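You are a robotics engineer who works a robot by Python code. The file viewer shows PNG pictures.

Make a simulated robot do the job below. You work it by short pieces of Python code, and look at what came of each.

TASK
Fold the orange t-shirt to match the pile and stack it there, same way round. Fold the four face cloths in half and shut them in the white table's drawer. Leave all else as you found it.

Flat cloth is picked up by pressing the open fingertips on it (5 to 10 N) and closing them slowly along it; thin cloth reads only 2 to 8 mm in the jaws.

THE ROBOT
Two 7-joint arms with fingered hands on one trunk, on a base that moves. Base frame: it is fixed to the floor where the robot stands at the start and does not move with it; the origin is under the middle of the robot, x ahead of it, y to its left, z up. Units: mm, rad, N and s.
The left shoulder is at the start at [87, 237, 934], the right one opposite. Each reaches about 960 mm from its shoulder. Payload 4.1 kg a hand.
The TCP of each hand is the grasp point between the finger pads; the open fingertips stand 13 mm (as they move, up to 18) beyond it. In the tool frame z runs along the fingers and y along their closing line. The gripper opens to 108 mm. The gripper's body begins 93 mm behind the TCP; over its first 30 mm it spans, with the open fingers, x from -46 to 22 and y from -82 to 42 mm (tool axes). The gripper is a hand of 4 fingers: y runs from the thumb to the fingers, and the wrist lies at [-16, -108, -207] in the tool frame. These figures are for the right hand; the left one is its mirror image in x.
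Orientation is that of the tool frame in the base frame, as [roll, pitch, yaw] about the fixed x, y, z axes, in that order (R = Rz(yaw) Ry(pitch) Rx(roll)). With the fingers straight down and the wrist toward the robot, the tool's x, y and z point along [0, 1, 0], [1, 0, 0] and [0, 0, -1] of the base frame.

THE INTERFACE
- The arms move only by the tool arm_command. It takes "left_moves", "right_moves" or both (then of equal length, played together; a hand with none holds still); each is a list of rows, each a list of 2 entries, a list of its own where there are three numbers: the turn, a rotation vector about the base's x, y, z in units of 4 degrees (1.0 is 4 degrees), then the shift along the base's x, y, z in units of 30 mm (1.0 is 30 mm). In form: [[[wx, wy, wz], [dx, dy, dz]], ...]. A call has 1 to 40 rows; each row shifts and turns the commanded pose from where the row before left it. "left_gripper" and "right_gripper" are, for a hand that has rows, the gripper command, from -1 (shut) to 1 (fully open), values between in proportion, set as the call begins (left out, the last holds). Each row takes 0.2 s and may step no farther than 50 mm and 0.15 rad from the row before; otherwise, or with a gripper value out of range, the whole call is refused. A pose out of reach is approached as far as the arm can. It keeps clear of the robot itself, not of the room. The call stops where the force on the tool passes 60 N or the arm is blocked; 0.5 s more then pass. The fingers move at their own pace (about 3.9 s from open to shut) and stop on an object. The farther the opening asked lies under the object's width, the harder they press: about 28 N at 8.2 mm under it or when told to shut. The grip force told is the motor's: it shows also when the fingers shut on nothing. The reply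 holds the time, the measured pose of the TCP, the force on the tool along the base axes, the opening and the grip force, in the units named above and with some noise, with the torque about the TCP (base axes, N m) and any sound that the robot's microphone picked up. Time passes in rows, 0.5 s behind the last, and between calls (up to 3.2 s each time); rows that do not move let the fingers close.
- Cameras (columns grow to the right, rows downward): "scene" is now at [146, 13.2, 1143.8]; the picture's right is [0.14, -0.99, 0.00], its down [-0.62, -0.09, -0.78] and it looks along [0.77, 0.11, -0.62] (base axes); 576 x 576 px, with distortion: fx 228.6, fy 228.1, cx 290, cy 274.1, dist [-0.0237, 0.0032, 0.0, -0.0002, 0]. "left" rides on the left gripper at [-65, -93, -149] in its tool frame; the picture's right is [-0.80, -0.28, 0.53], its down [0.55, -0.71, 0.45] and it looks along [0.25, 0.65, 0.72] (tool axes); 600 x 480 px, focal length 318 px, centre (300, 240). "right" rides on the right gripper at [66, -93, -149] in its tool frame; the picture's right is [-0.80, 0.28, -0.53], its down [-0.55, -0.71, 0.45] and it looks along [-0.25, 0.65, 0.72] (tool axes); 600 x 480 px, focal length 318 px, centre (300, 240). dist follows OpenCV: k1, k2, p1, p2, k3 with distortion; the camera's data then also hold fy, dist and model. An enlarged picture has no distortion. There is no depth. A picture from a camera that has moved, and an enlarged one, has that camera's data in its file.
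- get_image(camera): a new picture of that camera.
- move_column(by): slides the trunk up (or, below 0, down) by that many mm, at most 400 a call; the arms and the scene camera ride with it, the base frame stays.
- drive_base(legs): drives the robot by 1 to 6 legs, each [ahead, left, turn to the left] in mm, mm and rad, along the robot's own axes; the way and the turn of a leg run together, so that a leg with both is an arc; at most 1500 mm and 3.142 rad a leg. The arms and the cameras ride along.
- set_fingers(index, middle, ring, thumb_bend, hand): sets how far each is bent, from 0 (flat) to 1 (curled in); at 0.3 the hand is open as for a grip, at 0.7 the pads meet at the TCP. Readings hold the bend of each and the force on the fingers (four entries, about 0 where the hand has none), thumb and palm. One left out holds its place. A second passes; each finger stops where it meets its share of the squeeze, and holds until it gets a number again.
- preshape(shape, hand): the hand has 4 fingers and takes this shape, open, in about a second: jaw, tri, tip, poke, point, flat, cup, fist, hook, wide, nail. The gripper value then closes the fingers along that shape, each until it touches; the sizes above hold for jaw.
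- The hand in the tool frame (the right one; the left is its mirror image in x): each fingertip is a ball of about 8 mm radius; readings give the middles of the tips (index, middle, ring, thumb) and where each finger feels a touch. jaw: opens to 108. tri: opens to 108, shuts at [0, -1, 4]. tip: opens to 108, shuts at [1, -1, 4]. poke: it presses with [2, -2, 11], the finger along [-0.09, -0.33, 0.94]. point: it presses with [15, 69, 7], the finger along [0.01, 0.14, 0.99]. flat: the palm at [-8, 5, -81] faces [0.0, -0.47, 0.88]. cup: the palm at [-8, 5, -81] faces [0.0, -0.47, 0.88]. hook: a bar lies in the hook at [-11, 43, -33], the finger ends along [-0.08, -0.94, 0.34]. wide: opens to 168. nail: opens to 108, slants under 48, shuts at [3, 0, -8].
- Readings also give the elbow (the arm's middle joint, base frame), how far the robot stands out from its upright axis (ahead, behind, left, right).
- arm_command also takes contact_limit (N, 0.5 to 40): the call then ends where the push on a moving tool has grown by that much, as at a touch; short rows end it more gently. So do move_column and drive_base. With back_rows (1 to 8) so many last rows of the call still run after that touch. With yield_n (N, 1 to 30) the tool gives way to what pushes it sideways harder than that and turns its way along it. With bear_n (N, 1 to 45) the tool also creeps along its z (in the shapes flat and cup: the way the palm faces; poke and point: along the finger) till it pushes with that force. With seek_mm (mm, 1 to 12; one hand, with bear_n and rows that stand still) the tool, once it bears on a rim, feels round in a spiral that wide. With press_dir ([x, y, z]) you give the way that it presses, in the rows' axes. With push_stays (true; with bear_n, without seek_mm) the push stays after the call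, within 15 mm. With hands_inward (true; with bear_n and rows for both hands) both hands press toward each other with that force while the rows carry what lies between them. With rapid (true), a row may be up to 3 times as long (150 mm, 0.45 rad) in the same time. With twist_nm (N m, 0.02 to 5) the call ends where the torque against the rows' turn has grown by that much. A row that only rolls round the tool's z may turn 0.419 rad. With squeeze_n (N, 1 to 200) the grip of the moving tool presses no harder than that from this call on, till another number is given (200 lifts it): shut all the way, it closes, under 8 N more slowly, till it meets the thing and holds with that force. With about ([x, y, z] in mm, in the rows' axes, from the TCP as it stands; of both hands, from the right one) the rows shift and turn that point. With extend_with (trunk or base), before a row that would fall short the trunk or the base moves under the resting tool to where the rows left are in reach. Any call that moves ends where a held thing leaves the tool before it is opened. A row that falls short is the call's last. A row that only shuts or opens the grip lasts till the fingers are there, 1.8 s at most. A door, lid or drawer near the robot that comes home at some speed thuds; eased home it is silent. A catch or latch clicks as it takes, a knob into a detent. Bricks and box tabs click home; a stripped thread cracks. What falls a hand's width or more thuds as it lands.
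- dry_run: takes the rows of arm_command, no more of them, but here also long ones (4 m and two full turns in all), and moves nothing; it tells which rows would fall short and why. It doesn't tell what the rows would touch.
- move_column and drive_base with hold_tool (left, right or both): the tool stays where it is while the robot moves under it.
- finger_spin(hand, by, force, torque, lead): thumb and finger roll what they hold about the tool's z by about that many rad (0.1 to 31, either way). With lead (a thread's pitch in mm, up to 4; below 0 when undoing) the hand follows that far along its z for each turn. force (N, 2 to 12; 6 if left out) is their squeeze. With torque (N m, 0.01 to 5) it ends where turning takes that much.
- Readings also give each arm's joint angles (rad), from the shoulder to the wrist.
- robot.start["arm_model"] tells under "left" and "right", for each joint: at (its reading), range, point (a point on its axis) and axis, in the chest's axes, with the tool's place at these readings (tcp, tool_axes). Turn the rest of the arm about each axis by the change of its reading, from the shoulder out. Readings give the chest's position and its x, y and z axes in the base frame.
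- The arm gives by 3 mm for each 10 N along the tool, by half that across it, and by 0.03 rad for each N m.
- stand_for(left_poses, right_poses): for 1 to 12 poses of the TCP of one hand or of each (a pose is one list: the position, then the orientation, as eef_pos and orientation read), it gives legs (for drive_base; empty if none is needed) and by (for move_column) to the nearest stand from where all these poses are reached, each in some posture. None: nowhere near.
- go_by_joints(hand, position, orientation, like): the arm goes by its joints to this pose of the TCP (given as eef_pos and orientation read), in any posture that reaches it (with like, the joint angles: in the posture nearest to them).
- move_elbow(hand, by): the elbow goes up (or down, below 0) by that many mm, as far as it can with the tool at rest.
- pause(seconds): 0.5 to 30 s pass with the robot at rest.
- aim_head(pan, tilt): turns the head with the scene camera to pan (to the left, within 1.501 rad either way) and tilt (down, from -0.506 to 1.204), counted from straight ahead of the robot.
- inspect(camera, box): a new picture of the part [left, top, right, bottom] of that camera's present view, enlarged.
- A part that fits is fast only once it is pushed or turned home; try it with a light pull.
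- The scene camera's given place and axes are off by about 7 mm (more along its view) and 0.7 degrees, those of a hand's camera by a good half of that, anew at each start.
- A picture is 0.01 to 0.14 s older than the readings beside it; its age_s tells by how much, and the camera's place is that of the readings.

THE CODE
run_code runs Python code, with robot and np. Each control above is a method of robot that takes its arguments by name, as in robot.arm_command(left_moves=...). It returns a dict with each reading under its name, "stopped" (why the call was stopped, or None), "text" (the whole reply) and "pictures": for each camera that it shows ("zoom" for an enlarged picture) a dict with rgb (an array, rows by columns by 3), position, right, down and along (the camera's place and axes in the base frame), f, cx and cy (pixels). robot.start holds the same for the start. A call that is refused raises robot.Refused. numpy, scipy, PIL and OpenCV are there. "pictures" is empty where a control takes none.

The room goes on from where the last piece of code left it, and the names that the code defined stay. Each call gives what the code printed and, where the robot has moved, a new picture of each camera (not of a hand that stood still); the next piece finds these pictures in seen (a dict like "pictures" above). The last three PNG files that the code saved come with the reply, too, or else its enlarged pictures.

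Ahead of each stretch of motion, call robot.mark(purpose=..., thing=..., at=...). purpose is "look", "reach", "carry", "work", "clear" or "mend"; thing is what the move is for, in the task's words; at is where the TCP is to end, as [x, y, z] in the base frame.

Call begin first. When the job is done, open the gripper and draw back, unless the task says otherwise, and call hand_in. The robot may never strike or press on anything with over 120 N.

Request:
begin()

```text
The code runs in /workdir/runs/start0.
time_s: 0.0
left_eef_pos: [580.5, 342.8, 880.6]
left_orientation: [-3.14, 0.0, 1.571]
left_wrist_force: [0.0, 0.0, 0.0]
left_wrist_torque: [0.0, 0.0, 0.0]
left_grip_width: 107.4
left_grip_force: 0.0
left_shape: jaw
left_bend: [0.3, 0.3, 0.3, 0.3]
left_finger forces: [0.1, 0.1, 0.0, 0.0, 0.0, 0.0]
left_fingertips: [[-8.7, 60.5, 4.2], [10.4, 61.5, 3.5], [28.0, 62.2, -0.9], [7.5, -61.1, 1.8]]
left_joint angles: [0.873, 1.342, -0.374, 2.239, 1.248, -1.616, 0.977]
left_elbow: [261.0, 579.0, 927.0]
right_eef_pos: [585.7, -168.2, 794.7]
right_orientation: [-3.14, 0.0, 1.571]
right_wrist_force: [0.0, 0.0, 0.0]
right_wrist_torque: [0.0, 0.0, 0.0]
right_grip_width: 107.8
right_grip_force: 0.3
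right_shape: jaw
right_bend: [0.3, 0.3, 0.3, 0.3]
right_finger forces: [0.0, 0.0, 0.0, 0.0, 0.0, 0.0]
right_fingertips: [[8.9, 61.1, 5.0], [-10.0, 62.8, 3.9], [-27.7, 61.9, 0.0], [-7.2, -60.8, 2.2]]
right_joint angles: [1.147, 1.007, -0.682, 2.0, -2.108, 1.67, -2.101]
right_elbow: [377.0, -489.0, 910.0]
trunk travel left (down, up): [-433.0, 507.0]
robot x, y, heading: [-0.8, -0.2, -0.002]
stands out: [670.0, 290.0, 660.0, 570.0]
chest position: [3.6, 0.5, 926.6]
chest axes: [[1.0, 0.0, -0.0039], [0.0, 1.0, -0.0006], [0.0039, 0.0006, 1.0]]
head pan, tilt: [0.136, 0.672]
at 0 s; pictures: scene, right, left
```

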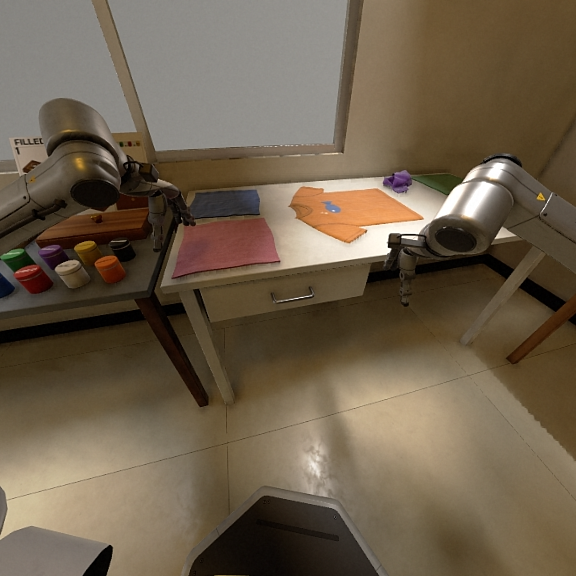

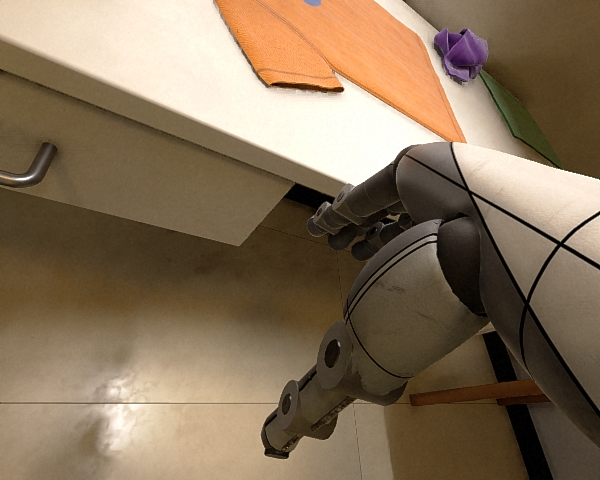

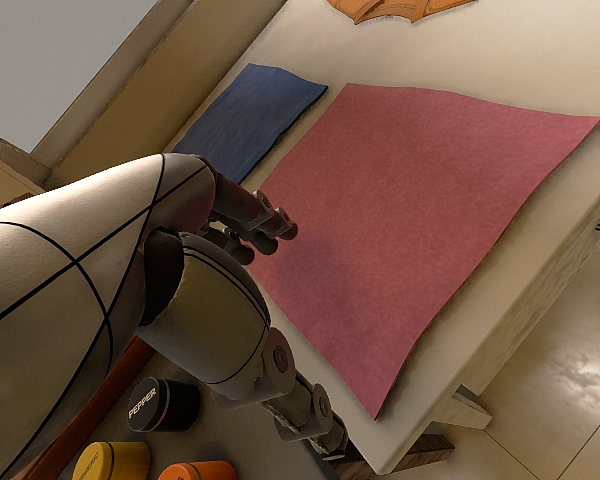

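```python
print(robot.start.keys())
for k,v in robot.start['pictures'].items():
    print(k,{a:(b if a!='rgb' else b.shape) for a,b in v.items()})
from PIL import Image
r=robot.inspect(camera='scene',box=[150,140,350,340])
Image.fromarray(r['pictures']['zoom']['rgb']).save('a.png')
print({a:(b if a!='rgb' else b.shape) for a,b in r['pictures']['zoom'].items()})
r=robot.inspect(camera='scene',box=[330,120,530,320])
Image.fromarray(r['pictures']['zoom']['rgb']).save('b.png')
r=robot.inspect(camera='scene',box=[0,100,200,320])
Image.fromarray(r['pictures']['zoom']['rgb']).save('c.png')
print(robot.start['arm_model'])
```

```text
dict_keys(['stopped', 'text', 'time_s', 'left_eef_pos', 'left_orientation', 'left_wrist_force', 'left_wrist_torque', 'left_grip_width', 'left_grip_force', 'left_shape', 'left_bend', 'left_finger forces', 'left_fingertips', 'left_joint angles', 'left_elbow', 'right_eef_pos', 'right_orientation', 'right_wrist_force', 'right_wrist_torque', 'right_grip_width', 'right_grip_force', 'right_shape', 'right_bend', 'right_finger forces', 'right_fingertips', 'right_joint angles', 'right_elbow', 'trunk travel left (down, up)', 'robot x, y, heading', 'stands out', 'chest position', 'chest axes', 'head pan, tilt', 'pictures', 'arm_model'])
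scene {'position': array([ 146. ,   13.2, 1143.8]), 'right': array([ 0.1359, -0.9907,  0.    ]), 'down': array([-0.6192, -0.085 , -0.7806]), 'along': array([ 0.7734,  0.106 , -0.625 ]), 'f': 228.6, 'cx': 290.0, 'cy': 274.1, 'fy': 228.1, 'dist': array([-0.0237,  0.0032,  0.    , -0.0002,  0.    ]), 'model': 'radial', 'age_s': 0.024, 'rgb': (576, 576, 3)}
right {'position': array([ 492.1, -101.9,  945. ]), 'right': array([ 0.2838, -0.7972,  0.5329]), 'down': array([-0.7059, -0.5499, -0.4465]), 'along': array([ 0.649 , -0.2494, -0.7187]), 'f': 317.5, 'cx': 300.0, 'cy': 240.0, 'age_s': 0.042, 'rgb': (480, 600, 3)}
left {'position': array([ 488.2,  277.6, 1029.3]), 'right': array([-0.2838, -0.7985, -0.5309]), 'down': array([-0.7063,  0.5485, -0.4474]), 'along': array([ 0.6485,  0.2481, -0.7197]), 'f': 317.5, 'cx': 300.0, 'cy': 240.0, 'age_s': 0.014, 'rgb': (480, 600, 3)}
{'position': array([ 146. ,   13.2, 1143.8]), 'right': array([ 0.1359, -0.9907,  0.    ]), 'down': array([-0.6192, -0.085 , -0.7806]), 'along': array([ 0.7734,  0.106 , -0.625 ]), 'f': 647.8, 'cx': 403.5, 'cy': 386.9, 'age_s': 0.024, 'rgb': (576, 576, 3)}
{'left': {'at': [0.87336, 1.34129, -0.3742, 2.24013, 1.24791, -1.61652, 0.97669], 'range': [[-1.15192, 2.96706], [-0.40143, 2.56563], [-2.56563, 2.56563], [0.03491, 2.51327], [-2.86234, 2.86234], [-2.00713, 2.00713], [-3.00197, 3.00197]], 'point': [[66.4, 165.1, 0.7], [83.1, 236.4, 8.2], [127.5, 342.1, 2.1], [257.8, 578.5, 1.7], [327.8, 507.4, 48.6], [464.3, 358.0, 165.5], [497.7, 358.0, 121.8]], 'axis': [[0.0011, -0.9552, -0.2961], [0.6394, -0.2269, 0.7346], [-0.3873, -0.9204, 0.0528], [0.3844, -0.2133, -0.8982], [-0.4169, 0.828, -0.3751], [-0.6592, -0.5595, -0.5025], [-0.6062, -0.0001, 0.7953]], 'slides': [False, False, False, False, False, False, False],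 'tcp': [573.7, 341.8, -40.8], 'tool_axes': [[0.0003, 1.0, 0.0003], [1.0, -0.0003, 0.0055], [0.0055, 0.0003, -1.0]]}, 'right': {'at': [1.14598, 1.00636, -0.68312, 2.00015, -2.10783, 1.66993, -2.10103], 'range': [[-1.15192, 2.96706], [-0.40143, 2.56563], [-2.56563, 2.56563], [0.03491, 2.51327], [-2.86234, 2.86234], [-2.00713, 2.00713], [-3.00197, 3.00197]], 'point': [[66.4, -166.2, 0.5], [86.2, -236.0, 12.7], [165.8, -317.9, 0.6], [373.5, -489.4, -15.8], [438.4, -411.1, 26.7], [470.1, -185.5, 79.0], [503.4, -185.4, 35.3]], 'axis': [[-0.0011, -0.9555, 0.295], [-0.4088, -0.2688, -0.8721], [0.6935, -0.7127, -0.1055], [-0.2021, -0.3329, 0.9211], [0.3401, 0.8581, 0.3848], [-0.6857, 0.5063, -0.5229], [0.6067, 0.0006, -0.7949]], 'slides': [False, False, False, False, False, False, False], 'tcp': [579.5, -169.1, -127.3], 'tool_axes': [[0.0001, 1.0, 0.0009], [1.0, -0.0001, 0.0061], [0.0061, 0.0009, -1.0]]}}
at 0 s; pictures: a.png, b.png, c.png
```

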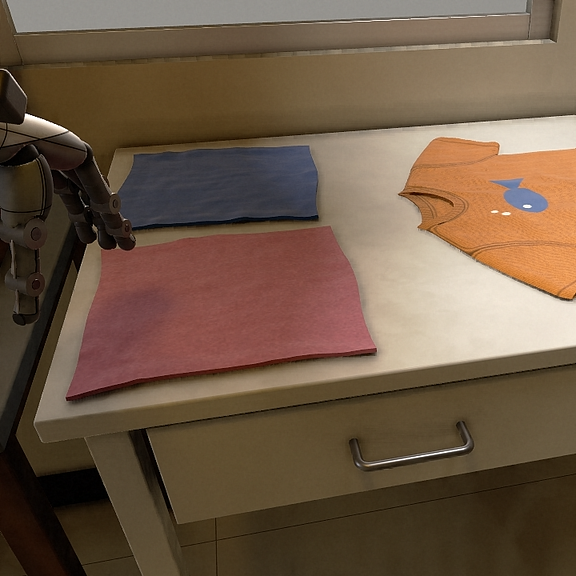

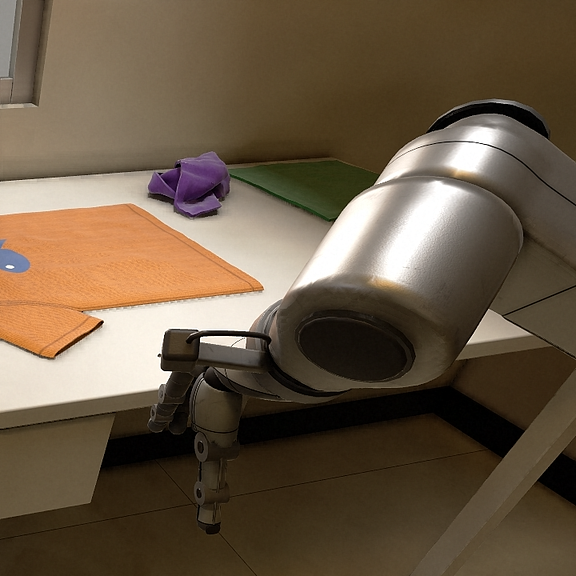

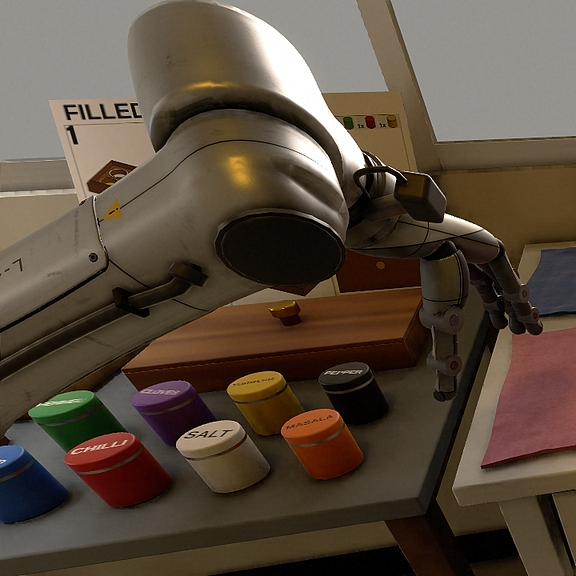

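```python
S0=robot.start['pictures']
robot.mark(purpose='look',thing='pile',at=[585.7,-168.2,794.7])
r=robot.aim_head(pan=-0.8,tilt=0.55)
print(r['text'])
S1=r['pictures']
```

```text
time_s: 1.6
left_eef_pos: [580.5, 343.1, 880.5]
left_orientation: [-3.138, 0.002, 1.571]
left_wrist_force: [0.2, 0.2, 0.2]
left_wrist_torque: [0.03, 0.01, -0.07]
left_grip_width: 107.4
left_grip_force: 0.1
left_shape: jaw
left_bend: [0.3, 0.3, 0.3, 0.3]
left_finger forces: [0.0, 0.1, 0.0, 0.0, 0.1, 0.1]
left_fingertips: [[-8.7, 60.5, 4.2], [10.4, 61.5, 3.5], [28.0, 62.2, -0.9], [7.5, -61.1, 1.8]]
left_joint angles: [0.873, 1.342, -0.374, 2.239, 1.25, -1.616, 0.976]
left_elbow: [261.0, 579.0, 927.0]
right_eef_pos: [585.6, -167.9, 794.8]
right_orientation: [-3.138, 0.0, 1.571]
right_wrist_force: [0.0, 1.0, 0.5]
right_wrist_torque: [-0.13, 0.03, -0.08]
right_grip_width: 107.8
right_grip_force: 0.0
right_shape: jaw
right_bend: [0.3, 0.3, 0.3, 0.3]
right_finger forces: [0.0, 0.0, 0.0, 0.1, 0.1, 0.0]
right_fingertips: [[8.9, 61.1, 5.0], [-10.0, 62.8, 3.9], [-27.7, 61.9, 0.0], [-7.2, -60.8, 2.2]]
right_joint angles: [1.147, 1.005, -0.684, 2.0, -2.107, 1.672, -2.101]
right_elbow: [377.0, -489.0, 910.0]
trunk travel left (down, up): [-433.0, 507.0]
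robot x, y, heading: [-0.8, -0.2, -0.002]
stands out: [670.0, 290.0, 660.0, 570.0]
chest position: [3.6, 0.5, 926.6]
chest axes: [[1.0, 0.0, -0.0039], [0.0, 1.0, -0.0005], [0.0039, 0.0005, 1.0]]
head pan, tilt: [-0.798, 0.55]
at 2 s; pictures: scene
```

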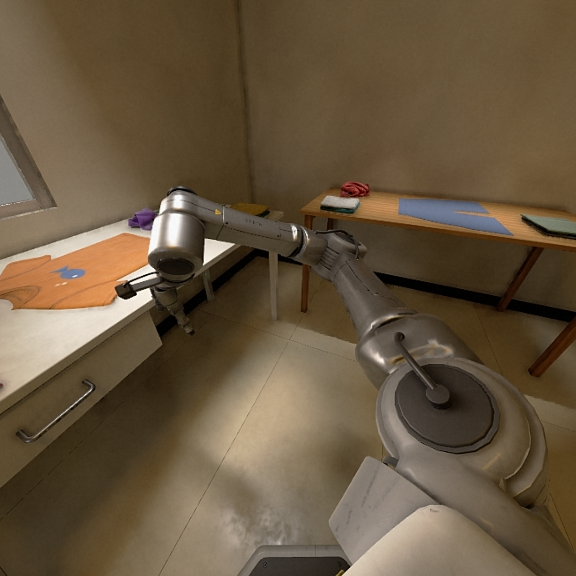

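```python
def zoom(cam,box,name=None):
    r=robot.inspect(camera=cam,box=box)
    z=r['pictures']['zoom']
    if name: Image.fromarray(z['rgb']).save(name)
    return z
za=zoom('scene',[300,150,400,250],'a.png')
zb=zoom('scene',[376,130,576,330],'b.png')
zc=zoom('scene',[190,160,300,270],'c.png')
```

```text
at 2 s; pictures: a.png, b.png, c.png
```

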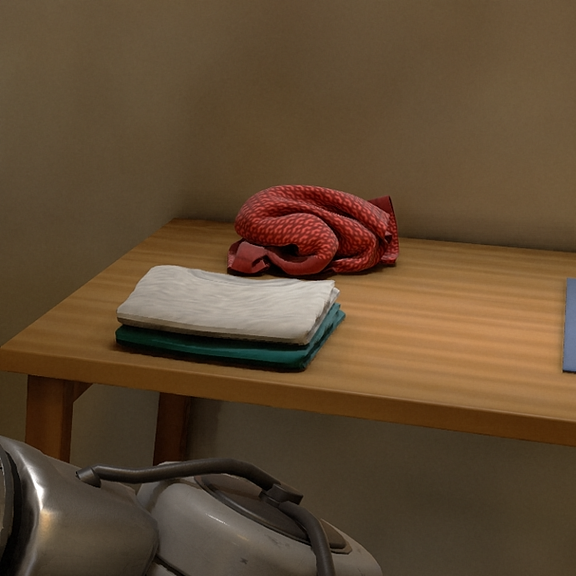

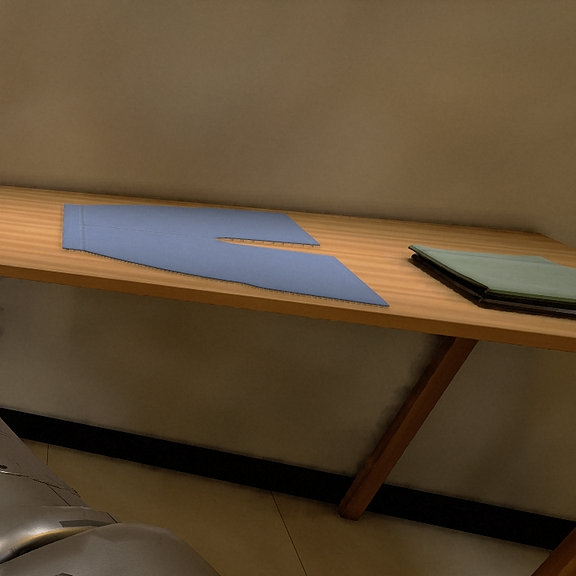

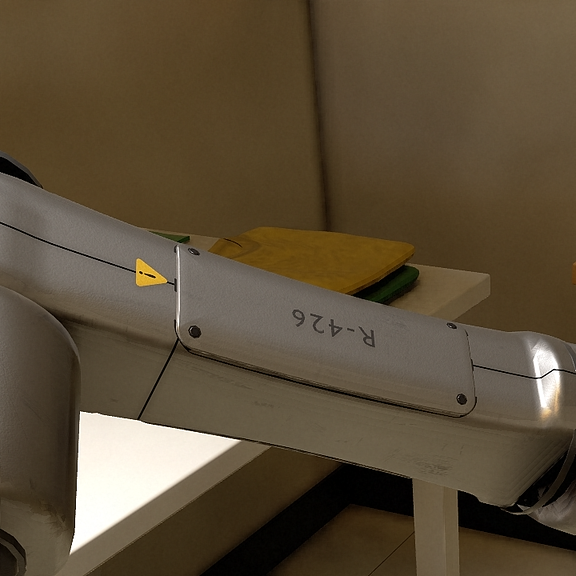

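```python
import cv2
def ray(c,u,v):
    fx=c['f']; fy=c.get('fy',fx)
    x=(u-c['cx'])/fx; y=(v-c['cy'])/fy
    if 'dist' in c:
        K=np.array([[fx,0,c['cx']],[0,fy,c['cy']],[0,0,1.]])
        p=cv2.undistortPoints(np.array([[[u,v]]],float),K,np.array(c['dist'],float))[0,0]; x,y=p
    d=np.array(c['along'])+x*np.array(c['right'])+y*np.array(c['down'])
    return np.array(c['position'],float),d/np.linalg.norm(d)
def onz(c,u,v,z):
    o,d=ray(c,u,v); return o+d*(z-o[2])/d[2]
def tri(*obs):
    A=np.zeros((3,3));b=np.zeros(3);R=[]
    for c,u,v in obs:
        o,d=ray(c,u,v);M=np.eye(3)-np.outer(d,d);A+=M;b+=M@o;R.append((o,M))
    p=np.linalg.solve(A,b)
    return p,[float(np.linalg.norm(M@(p-o))) for o,M in R]
def proj(c,P):
    P=np.atleast_2d(np.array(P,float))-np.array(c['position'])
    z=P@np.array(c['along']);x=P@np.array(c['right'])/z;y=P@np.array(c['down'])/z
    if 'dist' in c:
        k1,k2,p1,p2,k3=c['dist'];r2=x*x+y*y;g=1+k1*r2+k2*r2*r2+k3*r2**3
        x,y=x*g+2*p1*x*y+p2*(r2+2*x*x),y*g+p1*(r2+2*y*y)+2*p2*x*y
    return np.stack([c['cx']+c['f']*x,c['cy']+c.get('fy',c['f'])*y],1)
np.set_printoptions(precision=1,suppress=True)
Z0=dict(S0['scene']);Z0.pop('dist');Z0.pop('fy');Z0.update(f=647.8,cx=403.5,cy=386.9)
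print(tri((Z0,67,399),(S0['left'],375,420)))
print(tri((Z0,330,226),(S0['left'],347,83)))
print(tri((Z0,318,219),(S0['left'],327,87)))
print(tri((Z0,310,146),(S0['left'],249,63)))
print(tri((S0['scene'],348,243),(S0['right'],266,86)))
print(tri((S0['scene'],366,232),(S0['right'],343,90)))
print(tri((S0['scene'],423,219),(S0['right'],466,143)))
print('handle',tri((Z0,461,424),(S0['right'],50,147)))
print('drawer bottom right',tri((S0['scene'],362,296),(S0['right'],240,246)))
```

```text
(array([528.4, 357.3, 789.6]), [1.2802008554722093, 1.2802008554723046])
(array([908.2, 214.8, 779.7]), [3.5159487518197663, 3.5159487518197134])
(array([938.1, 237.9, 775.8]), [2.3472130951851153, 2.3472130951851153])
(array([1241.3,  326.1,  767. ]), [4.012657474388526, 4.012657474388879])
(array([737.2, -75.7, 801.4]), [0.8295825017673482, 0.8295825017671542])
(array([ 770.2, -127.4,  824.5]), [2.0589846421286855, 2.058984642128651])
(array([ 933.5, -331.5,  808.2]), [11.580427025420313, 11.580427025420274])
handle (array([639.1,  23.3, 706.6]), [2.7458115726144112, 2.7458115726146475])
drawer bottom right (array([ 728.2, -149.2,  606.8]), [3.0774214789361203, 3.0774214789361762])
at 2 s; pictures: none, as the robot has not moved
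```

```python
for uv in [(35,422),(576,355),(117,148),(576,114)]:
    print(onz(Z0,*uv,785))
robot.mark(purpose='look',thing='pile',at=[585.7,-168.2,1174.7])
r=robot.move_column(by=380)
r=robot.aim_head(pan=-0.35,tilt=0.7)
print(r['text'])
S2=r['pictures']
```

```text
[502.2 370.7 785. ]
[659.9 -80.8 785. ]
[1148.2  625.7  785. ]
[1442.9 -134.6  785. ]
time_s: 8.5
left_eef_pos: [581.0, 342.8, 1260.2]
left_orientation: [-3.138, 0.002, 1.571]
left_wrist_force: [-0.2, -0.4, 0.1]
left_wrist_torque: [-0.07, -0.05, 0.1]
left_grip_width: 107.4
left_grip_force: 0.0
left_shape: jaw
left_bend: [0.3, 0.3, 0.3, 0.3]
left_finger forces: [0.0, 0.1, 0.0, 0.0, 0.0, 0.0]
left_fingertips: [[-8.7, 60.5, 4.2], [10.4, 61.5, 3.5], [28.0, 62.2, -0.9], [7.5, -61.1, 1.8]]
left_joint angles: [0.869, 1.342, -0.372, 2.243, 1.248, -1.616, 0.979]
left_elbow: [261.0, 579.0, 1307.0]
right_eef_pos: [585.9, -168.2, 1174.5]
right_orientation: [-3.14, 0.002, 1.571]
right_wrist_force: [0.2, 0.9, -0.4]
right_wrist_torque: [-0.07, -0.07, -0.15]
right_grip_width: 107.8
right_grip_force: 0.1
right_shape: jaw
right_bend: [0.3, 0.3, 0.3, 0.3]
right_finger forces: [0.1, 0.0, 0.0, 0.0, 0.0, 0.0]
right_fingertips: [[8.9, 61.1, 5.0], [-10.0, 62.8, 3.9], [-27.7, 61.9, 0.0], [-7.2, -60.8, 2.2]]
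right_joint angles: [1.143, 1.005, -0.681, 2.004, -2.108, 1.674, -2.1]
right_elbow: [377.0, -489.0, 1289.0]
trunk travel left (down, up): [-813.0, 127.0]
robot x, y, heading: [-0.8, -0.2, -0.002]
stands out: [670.0, 290.0, 660.0, 570.0]
chest position: [5.1, 0.7, 1307.0]
chest axes: [[1.0, 0.0, -0.0039], [0.0, 1.0, -0.0005], [0.0039, 0.0005, 1.0]]
head pan, tilt: [-0.351, 0.702]
at 8 s; pictures: scene, right, left
```

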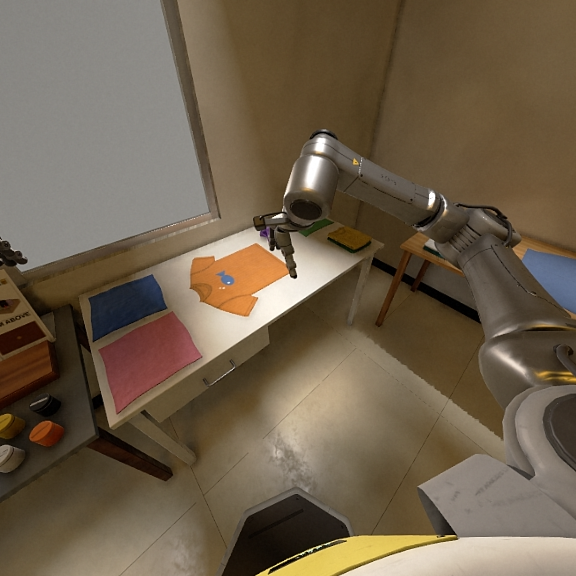

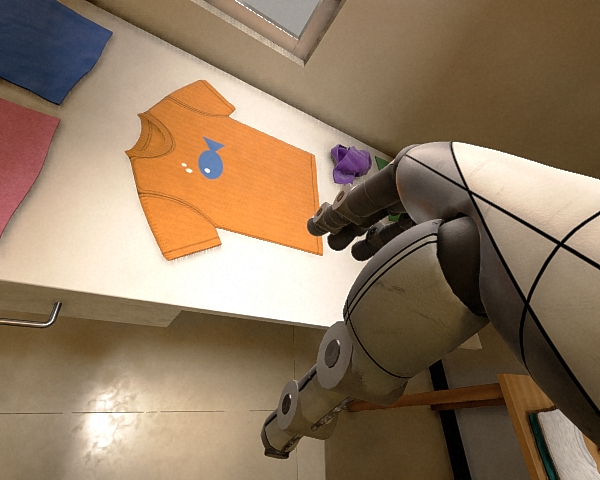

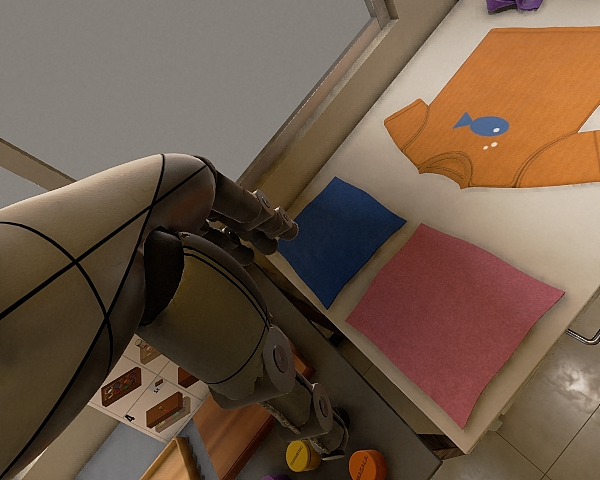

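```python
S2=seen
print(S2.keys())
Z2a=zoom('scene',[295,190,391,286],'a.png')
Z2b=zoom('scene',[70,260,240,430],'b.png')
Z2c=zoom('scene',[180,210,310,340],'c.png')
```

```text
dict_keys(['scene', 'right', 'left'])
at 8 s; pictures: a.png, b.png, c.png
```

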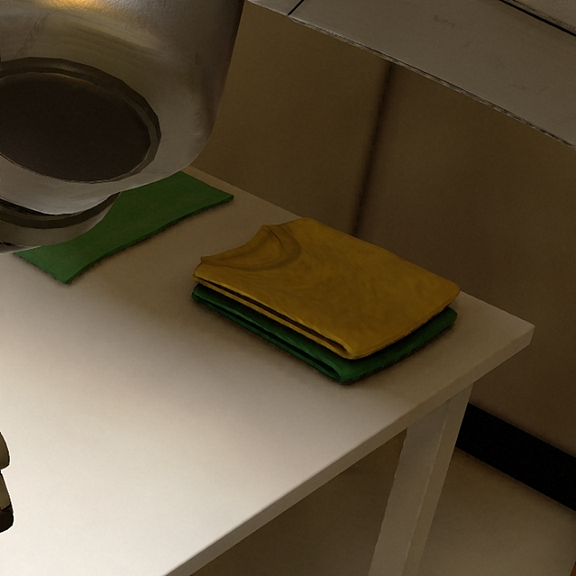

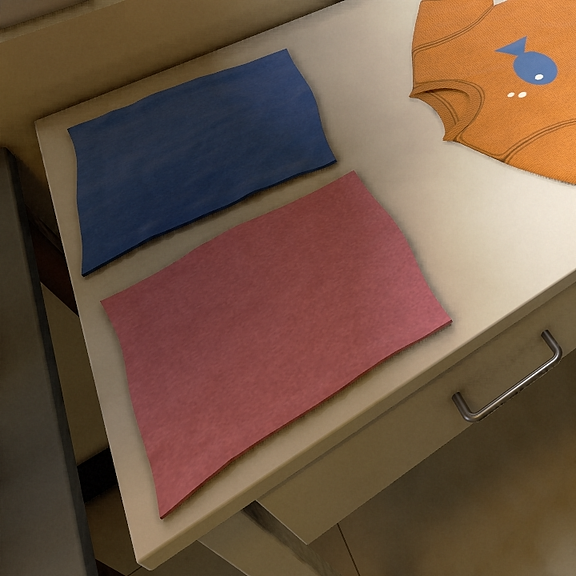

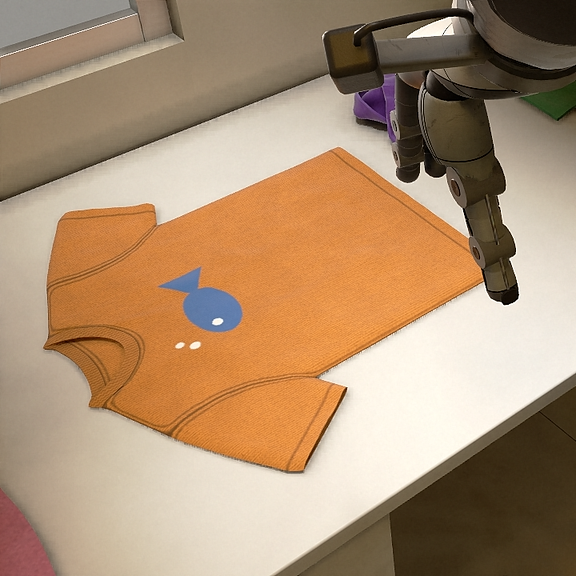

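```python
print('red NL',tri((Z0,67,399),(S0['left'],375,420),(Z2b,161,516),(S2['left'],463,428)))
print('red NR',tri((Z0,376,350),(Z2b,452,322),(S2['left'],565,291)))
print('red FR',tri((Z0,330,226),(S0['left'],347,83),(Z2b,354,171),(S2['left'],421,223),(S2['right'],60,119)))
print('blue NR',tri((Z0,318,219),(S0['left'],327,87),(Z2b,336,161),(S2['left'],406,220),(S2['right'],59,104)))
print('blue FR',tri((Z0,310,146),(S0['left'],249,63),(Z2b,286,49),(S2['left'],335,177),(S2['right'],112,32)))
print('table NL',tri((Z0,35,422),(Z2b,137,561),(S2['left'],467,454),(S0['left'],380,474)))
print('eye',tri((Z2c,217,321),(S2['left'],497,130),(S2['right'],207,171)))
print('sleeve',tri((Z2c,347,387),(S0['right'],343,90),(S2['right'],221,244)))
print('hem far',tri((Z2c,338,147),(S2['left'],492,28),(S2['right'],314,154)))
print('handle R',tri((Z0,461,424),(S0['right'],50,147),(Z2b,547,334),(S2['right'],58,303)))
print('handle L',tri((Z0,353,441),(Z2b,457,396)))
```

```text
red NL (array([529.3, 358.1, 790.5]), [2.1352890098392407, 1.7137405662291174, 2.982000514048594, 0.8683334189945401])
red NR (array([638.2, 110. , 786.7]), [3.1058909992251036, 2.591466364480237, 0.7667052075539978])
red FR (array([891. , 215.1, 787.7]), [6.680270485094344, 3.26853507575311, 2.013208974327673, 3.661151818014445, 2.121093102556505])
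blue NR (array([919. , 237.7, 785.4]), [5.8789670901446565, 2.7145758913984044, 1.932587187077581, 1.9401674542403198, 2.693151483035749])
blue FR (array([1177.7,  318.1,  787.7]), [11.07373325721978, 4.749129135356536, 4.76048746434824, 7.441270341686549, 3.3799178712051368])
table NL (array([500.1, 371.1, 787.7]), [2.3335740826661673, 3.0121335251809467, 1.0298662364334537, 1.346263655256122])
eye (array([991.7, -30.4, 784.7]), [3.386095268767861, 2.664207087488677, 0.7549269897087024])
sleeve (array([ 842.8, -137.5,  795.2]), [1.772808665592699, 2.039645868847949, 0.6879976983126588])
hem far (array([1294.5, -233.7,  781.3]), [4.590160591456157, 2.794066781149853, 4.014495526033013])
handle R (array([640.3,  24.5, 704.6]), [3.135928384634072, 2.674473396607804, 1.7182662410661753, 1.0081619341568566])
handle L (array([601.1, 127.7, 702.1]), [1.7024463249518298, 1.7024463249518436])
at 8 s; pictures: none, as the robot has not moved
```

```python
ZT=784.
fe=[onz(Z2b,137,561,ZT),onz(Z2b,576,272,ZT),onz(Z2c,300,560,ZT),onz(Z2c,576,372,ZT),onz(Z2a,165,574,ZT),onz(Z2a,534,326,ZT)]
for p in fe: print(p)
print('back',onz(Z2b,35,121,ZT),onz(Z2c,0,203,ZT),onz(Z2c,326,76,ZT),onz(Z2a,185,168,ZT))
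d=fe[-1]-fe[0]; th=np.arctan2(d[0],-d[1]);print(th,np.degrees(th),np.linalg.norm(d))
# table frame: a = into the table, b = left; origin front-left corner
def setT(o,th):
    global TO,TA,TB,TH
    TO=np.array([o[0],o[1],0.]);TH=th;TA=np.array([np.cos(th),np.sin(th),0]);TB=np.array([-np.sin(th),np.cos(th),0])
setT(fe[0],th)
def W(a,b,z=None): return TO+a*TA+b*TB+np.array([0,0,ZT if z is None else z])
def T(p): p=np.array(p,float);q=p-TO;return np.array([q@TA,q@TB,p[2]])
from PIL import ImageDraw
def topview(c,a0,a1,b0,b1,s=1.,z=None,name=None,grid=50):
    # picture: up = +a, right = -b
    z=ZT if z is None else z
    A=np.arange(a1,a0,-1/s);B=np.arange(b1,b0,-1/s)
    AA,BB=np.meshgrid(A,B,indexing='ij')
    P=TO+AA.reshape(-1,1)*TA+BB.reshape(-1,1)*TB+np.array([0,0,z])
    uv=proj(c,P).astype(np.float32).reshape(len(A),len(B),2)
    dep=((P-np.array(c['position']))@np.array(c['along'])).reshape(len(A),len(B))
    uv[dep<=1]=-10
    im=cv2.remap(c['rgb'],uv[...,0],uv[...,1],cv2.INTER_CUBIC)
    I=Image.fromarray(im);D=ImageDraw.Draw(I,'RGBA')
    if grid:
        for a in np.arange(np.ceil(a0/grid)*grid,a1,grid):
            y=(a1-a)*s;D.line([(0,y),(I.width,y)],fill=(0,255,255,60));D.text((2,y),str(int(a)),fill=(0,255,255,255))
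        for b in np.arange(np.ceil(b0/grid)*grid,b1,grid):
            x=(b1-b)*s;D.line([(x,0),(x,I.height)],fill=(0,255,255,60));D.text((x+2,2),str(int(b)),fill=(0,255,255,255))
    if name:I.save(name)
    return I
topview(S2['scene'],-150,850,-1900,100,0.7,name='a.png',grid=100)
topview(Z2c,0,750,-1100,-300,1.2,name='b.png')
topview(Z2a,0,750,-1900,-1100,1.2,name='c.png')
```

```text
[503.2 376.5 784. ]
[654.  -22.6 784. ]
[667.2 -53.2 784. ]
[ 792.9 -367.2  784. ]
[ 824.  -444.7  784. ]
[1022.5 -948.8  784. ]
back [1140.6  626.9  784. ] [1310.1  190.3  784. ] [1489.6 -267.1  784. ] [1447.2 -778.6  784. ]
0.37344260265266704 21.396685022378822 1423.463608874013
at 8 s; pictures: a.png, b.png, c.png
```

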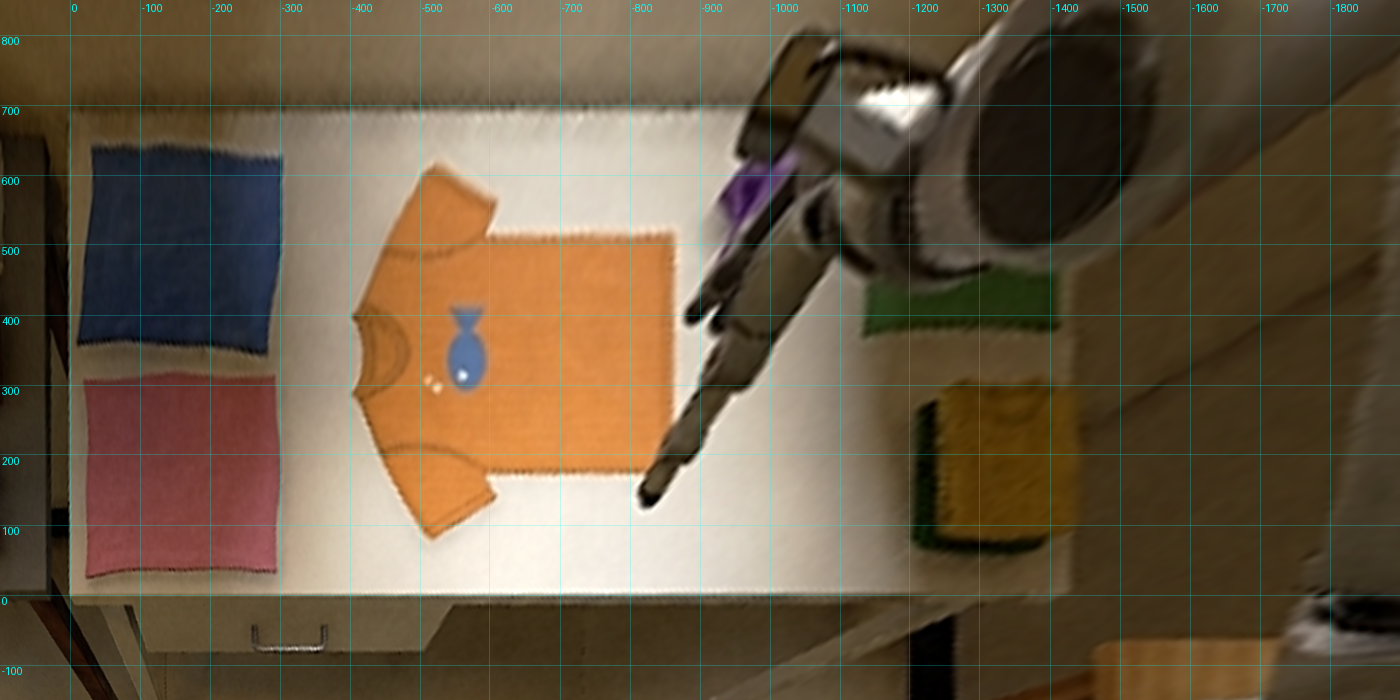

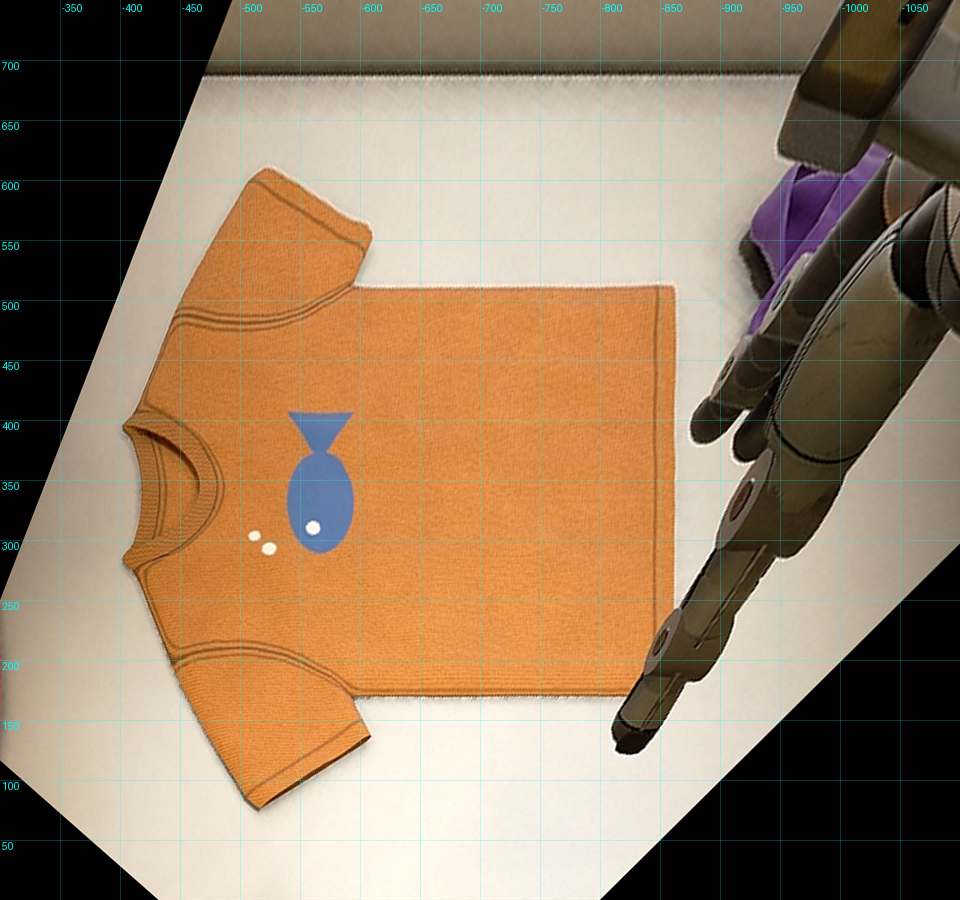

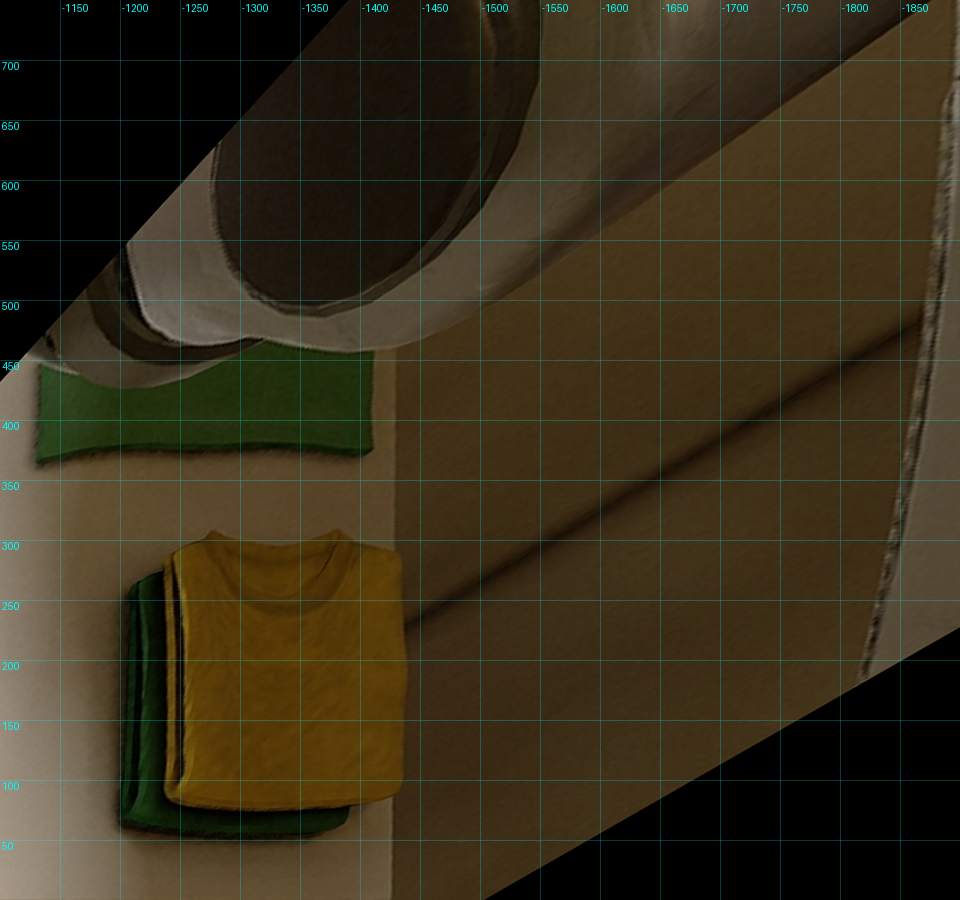

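```python
import time
print(tri((S0['scene'],262,486),(S2['scene'],297,488)))
print(tri((S0['scene'],336,499),(S2['scene'],344,517)))
from scipy.spatial.transform import Rotation as Rot
def Rtool(yaw=0.,tilt=0.,roll=0.):
    # yaw: heading of tool y relative to table a; tilt>0: fingers point ahead (wrist lower); roll about heading
    R0=np.array([[0,1,0],[1,0,0],[0,0,-1.]]).T
    return Rot.from_euler('z',TH+yaw).as_matrix()@Rot.from_euler('x',roll).as_matrix()@Rot.from_euler('y',-tilt).as_matrix()@R0
def rpy(R): return list(Rot.from_matrix(R).as_euler('xyz'))
def pose(a,b,z,**k): return [float(x) for x in list(W(a,b,z))+rpy(Rtool(**k))]
print(pose(430,-450,796), Rtool(tilt=0.5)[:,2])
print(T([0,0,0]))
print(robot.stand_for(left_poses=[pose(430,-450,796),pose(500,-450,1150),pose(200,-450,800,tilt=0.4)],right_poses=[pose(430,-835,796),pose(500,-835,1150),pose(200,-835,800,tilt=0.4)]))
print([m for m in dir(robot) if not m.startswith('_')])
```

```text
(array([ 124.2,  -28.1, 1484. ]), [20.980817350166237, 20.980817350166316])
(array([ 126.7,   -1.7, 1402.4]), [49.66181045542514, 49.66181045542508])
[1067.7439024492608, 114.43765244704542, 796.0, 3.141592653589793, 0.0, 1.9442389294475637] [ 0.4  0.2 -0.9]
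[-605.9 -167.     0. ]
{'stopped': None, 'text': 'legs: [[525.0, -75.0, 0.0]]\nby: 0.0', 'legs': [[525.0, -75.0, 0.0]], 'by': 0.0, 'pictures': {}}
['Refused', 'start']
at 8 s; pictures: scene
```

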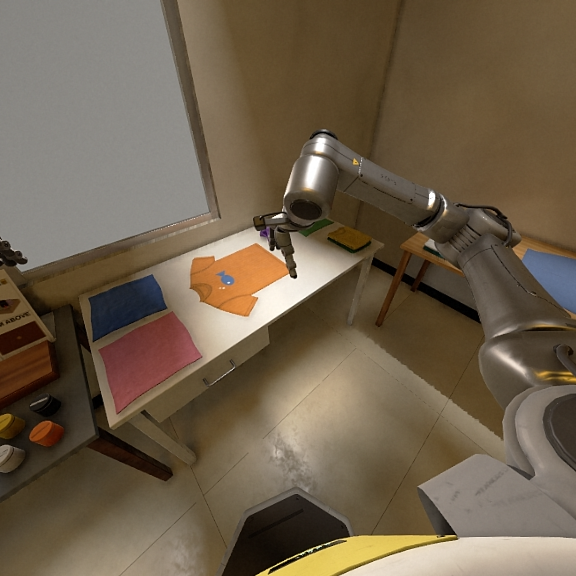

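```python
for z in (100,200,300,400):
    print(z,[onz(S0['scene'],*uv,z)[:2] for uv in [(262,486),(336,499),(385,572),(190,560)]],[onz(S2['scene'],*uv,z)[:2] for uv in [(297,488),(344,517),(245,510),(222,570)]])
AM=robot.start['arm_model']
def fk(hand,q):
    m=AM[hand];R=np.eye(3);t=np.zeros(3);pts=[]
    for i in range(7):
        p=np.array(m['point'][i]);ax=np.array(m['axis'][i]);ax=ax/np.linalg.norm(ax)
        pts.append(R@p+t)
        Ri=Rot.from_rotvec(ax*(q[i]-m['at'][i])).as_matrix()
        t=t+R@(p-Ri@p);R=R@Ri
    return R@np.array(m['tcp'])+t,R@np.array(m['tool_axes']).T,np.array(pts)
p,R,pts=fk('right',AM['right']['at']);print(p,R,pts)
print(np.linalg.norm(pts[3]-pts[1]),np.linalg.norm(pts[5]-pts[3]))
```

```text
100 [array([276.2, 127.2]), array([ 277.2, -122.6]), array([ 142.3, -257.5]), array([ 88.1, 296.1])] [array([ 267.7, -113.8]), array([ 109.8, -269.7]), array([277.7, 126.5]), array([144.2, 244.2])]
200 [array([263.7, 116.3]), array([ 264.6, -109.6]), array([ 142.6, -231.6]), array([ 93.7, 269. ])] [array([ 258.8, -107.9]), array([ 112. , -252.8]), array([268.1, 115.4]), array([144. , 224.9])]
300 [array([251.2, 105.4]), array([252. , -96.6]), array([ 143. , -205.6]), array([ 99.2, 241.9])] [array([ 250. , -102.1]), array([ 114.2, -236. ]), array([258.5, 104.4]), array([143.8, 205.5])]
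400 [array([238.8,  94.5]), array([239.5, -83.6]), array([ 143.3, -179.7]), array([104.8, 214.8])] [array([241.1, -96.2]), array([ 116.5, -219.2]), array([249. ,  93.4]), array([143.7, 186.2])]
[ 579.5 -169.1 -127.3] [[ 0.  1.  0.]
 [ 1. -0.  0.]
 [ 0.  0. -1.]] [[  66.4 -166.2    0.5]
 [  86.2 -236.    12.7]
 [ 165.8 -317.9    0.6]
 [ 373.5 -489.4  -15.8]
 [ 438.4 -411.1   26.7]
 [ 470.1 -185.5   79. ]
 [ 503.4 -185.4   35.3]]
384.1420310249843 332.67673498457924
at 8 s; pictures: none, as the robot has not moved
```

```python
ST={}
def upd(r):
    for k,v in r.items():
        if k not in('pictures','text'): ST[k]=v
    return r
upd(r)
def brief(r,hands=('left','right')):
    s=f"t={r.get('time_s')} stopped={r.get('stopped')}"
    for h in hands:
        s+=f"\n {h}: T{T(r[h+'_eef_pos'])} F{r[h+'_wrist_force']} w={r[h+'_grip_width']} gf={r[h+'_grip_force']} ff={r[h+'_finger forces']} elbT{T(r[h+'_elbow'])}"
    print(s)
def drive_to(a,b,yaw=0.,**k):
    x,y,h=ST['robot x, y, heading']
    P=W(a,b);d=np.array([P[0]-x,P[1]-y]);dth=TH+yaw-h
    c,s=np.cos(-(h+dth/2)),np.sin(-(h+dth/2))
    v=np.array([c*d[0]-s*d[1],s*d[0]+c*d[1]])/np.sinc(dth/2/np.pi)
    r=upd(robot.drive_base(legs=[[float(v[0]),float(v[1]),float(dth)]],**k))
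    x,y,h=r['robot x, y, heading'];print('base T',T([x,y,0]),'yaw',round(h-TH,3),r['stopped'])
    return r
robot.mark(purpose='reach',thing='orange t-shirt',at=[float(x) for x in W(310,-810,1175)])
r=drive_to(-280,-640)
r=upd(robot.aim_head(pan=0.0,tilt=0.95))
print(r['text'])
```

```text
base T [-283.7 -636.3    0. ] yaw 0.012 None
time_s: 13.1
left_eef_pos: [881.1, 218.1, 1260.4]
left_orientation: [-3.138, 0.002, 1.955]
left_wrist_force: [-2.3, 0.3, 1.7]
left_wrist_torque: [-0.12, -0.19, -0.02]
left_grip_width: 107.4
left_grip_force: 0.0
left_shape: jaw
left_bend: [0.3, 0.3, 0.3, 0.3]
left_finger forces: [0.0, 0.0, 0.0, 0.0, 0.0, 0.1]
left_fingertips: [[-8.7, 60.5, 4.2], [10.4, 61.5, 3.5], [28.0, 62.2, -0.9], [7.5, -61.1, 1.8]]
left_joint angles: [0.871, 1.342, -0.372, 2.243, 1.25, -1.616, 0.979]
left_elbow: [496.0, 317.0, 1307.0]
right_eef_pos: [1077.5, -253.5, 1174.7]
right_orientation: [-3.14, 0.002, 1.955]
right_wrist_force: [-1.7, 0.9, 1.0]
right_wrist_torque: [-0.21, -0.25, -0.06]
right_grip_width: 107.8
right_grip_force: 0.1
right_shape: jaw
right_bend: [0.3, 0.3, 0.3, 0.3]
right_finger forces: [0.1, 0.0, 0.0, 0.0, 0.0, 0.0]
right_fingertips: [[8.9, 61.1, 5.0], [-10.0, 62.8, 3.9], [-27.7, 61.9, 0.0], [-7.2, -60.8, 2.2]]
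right_joint angles: [1.143, 1.005, -0.679, 2.004, -2.108, 1.674, -2.1]
right_elbow: [1004.0, -629.0, 1289.0]
trunk travel left (down, up): [-814.0, 126.0]
robot x, y, heading: [471.2, -319.5, 0.385]
stands out: [670.0, 290.0, 660.0, 570.0]
chest position: [475.8, -315.1, 1307.0]
chest axes: [[0.9268, 0.3755, -0.0038], [-0.3755, 0.9268, -0.0006], [0.0033, 0.002, 1.0]]
head pan, tilt: [-0.002, 0.949]
at 13 s; pictures: scene, right, left
```

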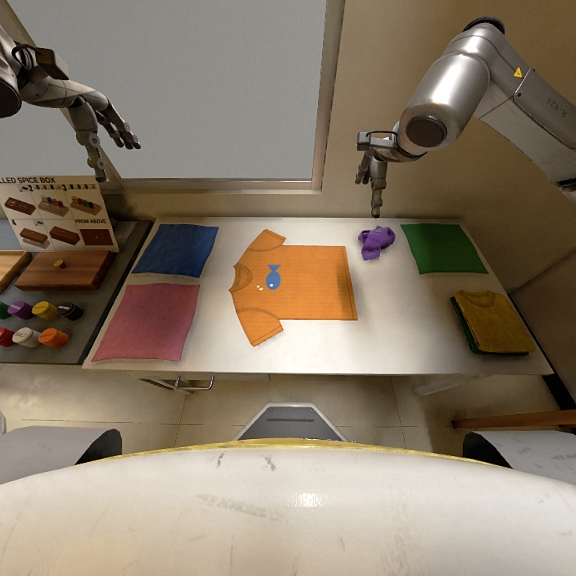

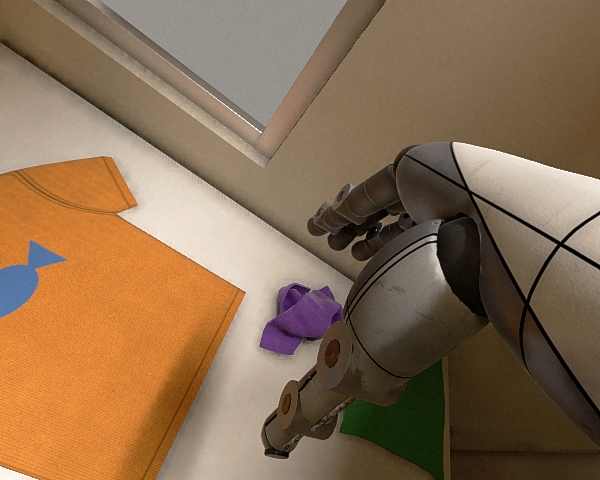

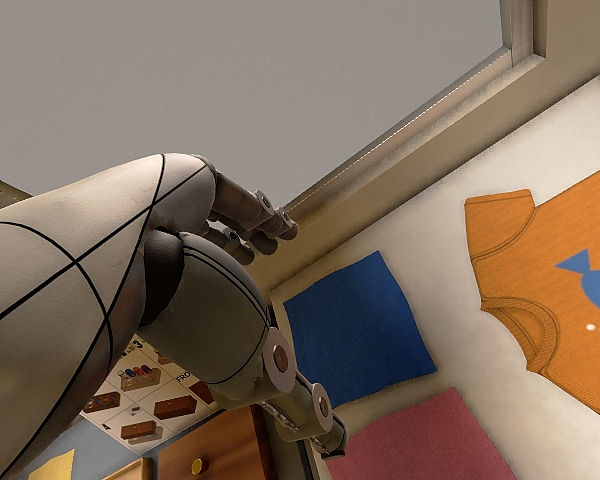

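```python
S3=dict(seen)
Z3s=zoom('scene',[215,210,375,370])
Z3p=zoom('scene',[440,270,540,370],'a.png')
Z3u=zoom('scene',[330,200,426,296])
Z3g=zoom('scene',[390,200,500,310])
Z3l=zoom('scene',[70,205,240,375])
topview(Z3s,0,720,-950,-330,1.3,name='b.png')
topview(Z3p,-20,400,-1500,-1120,2,z=ZT+35,name='c.png')
```

```text
at 13 s; pictures: a.png, b.png, c.png
```

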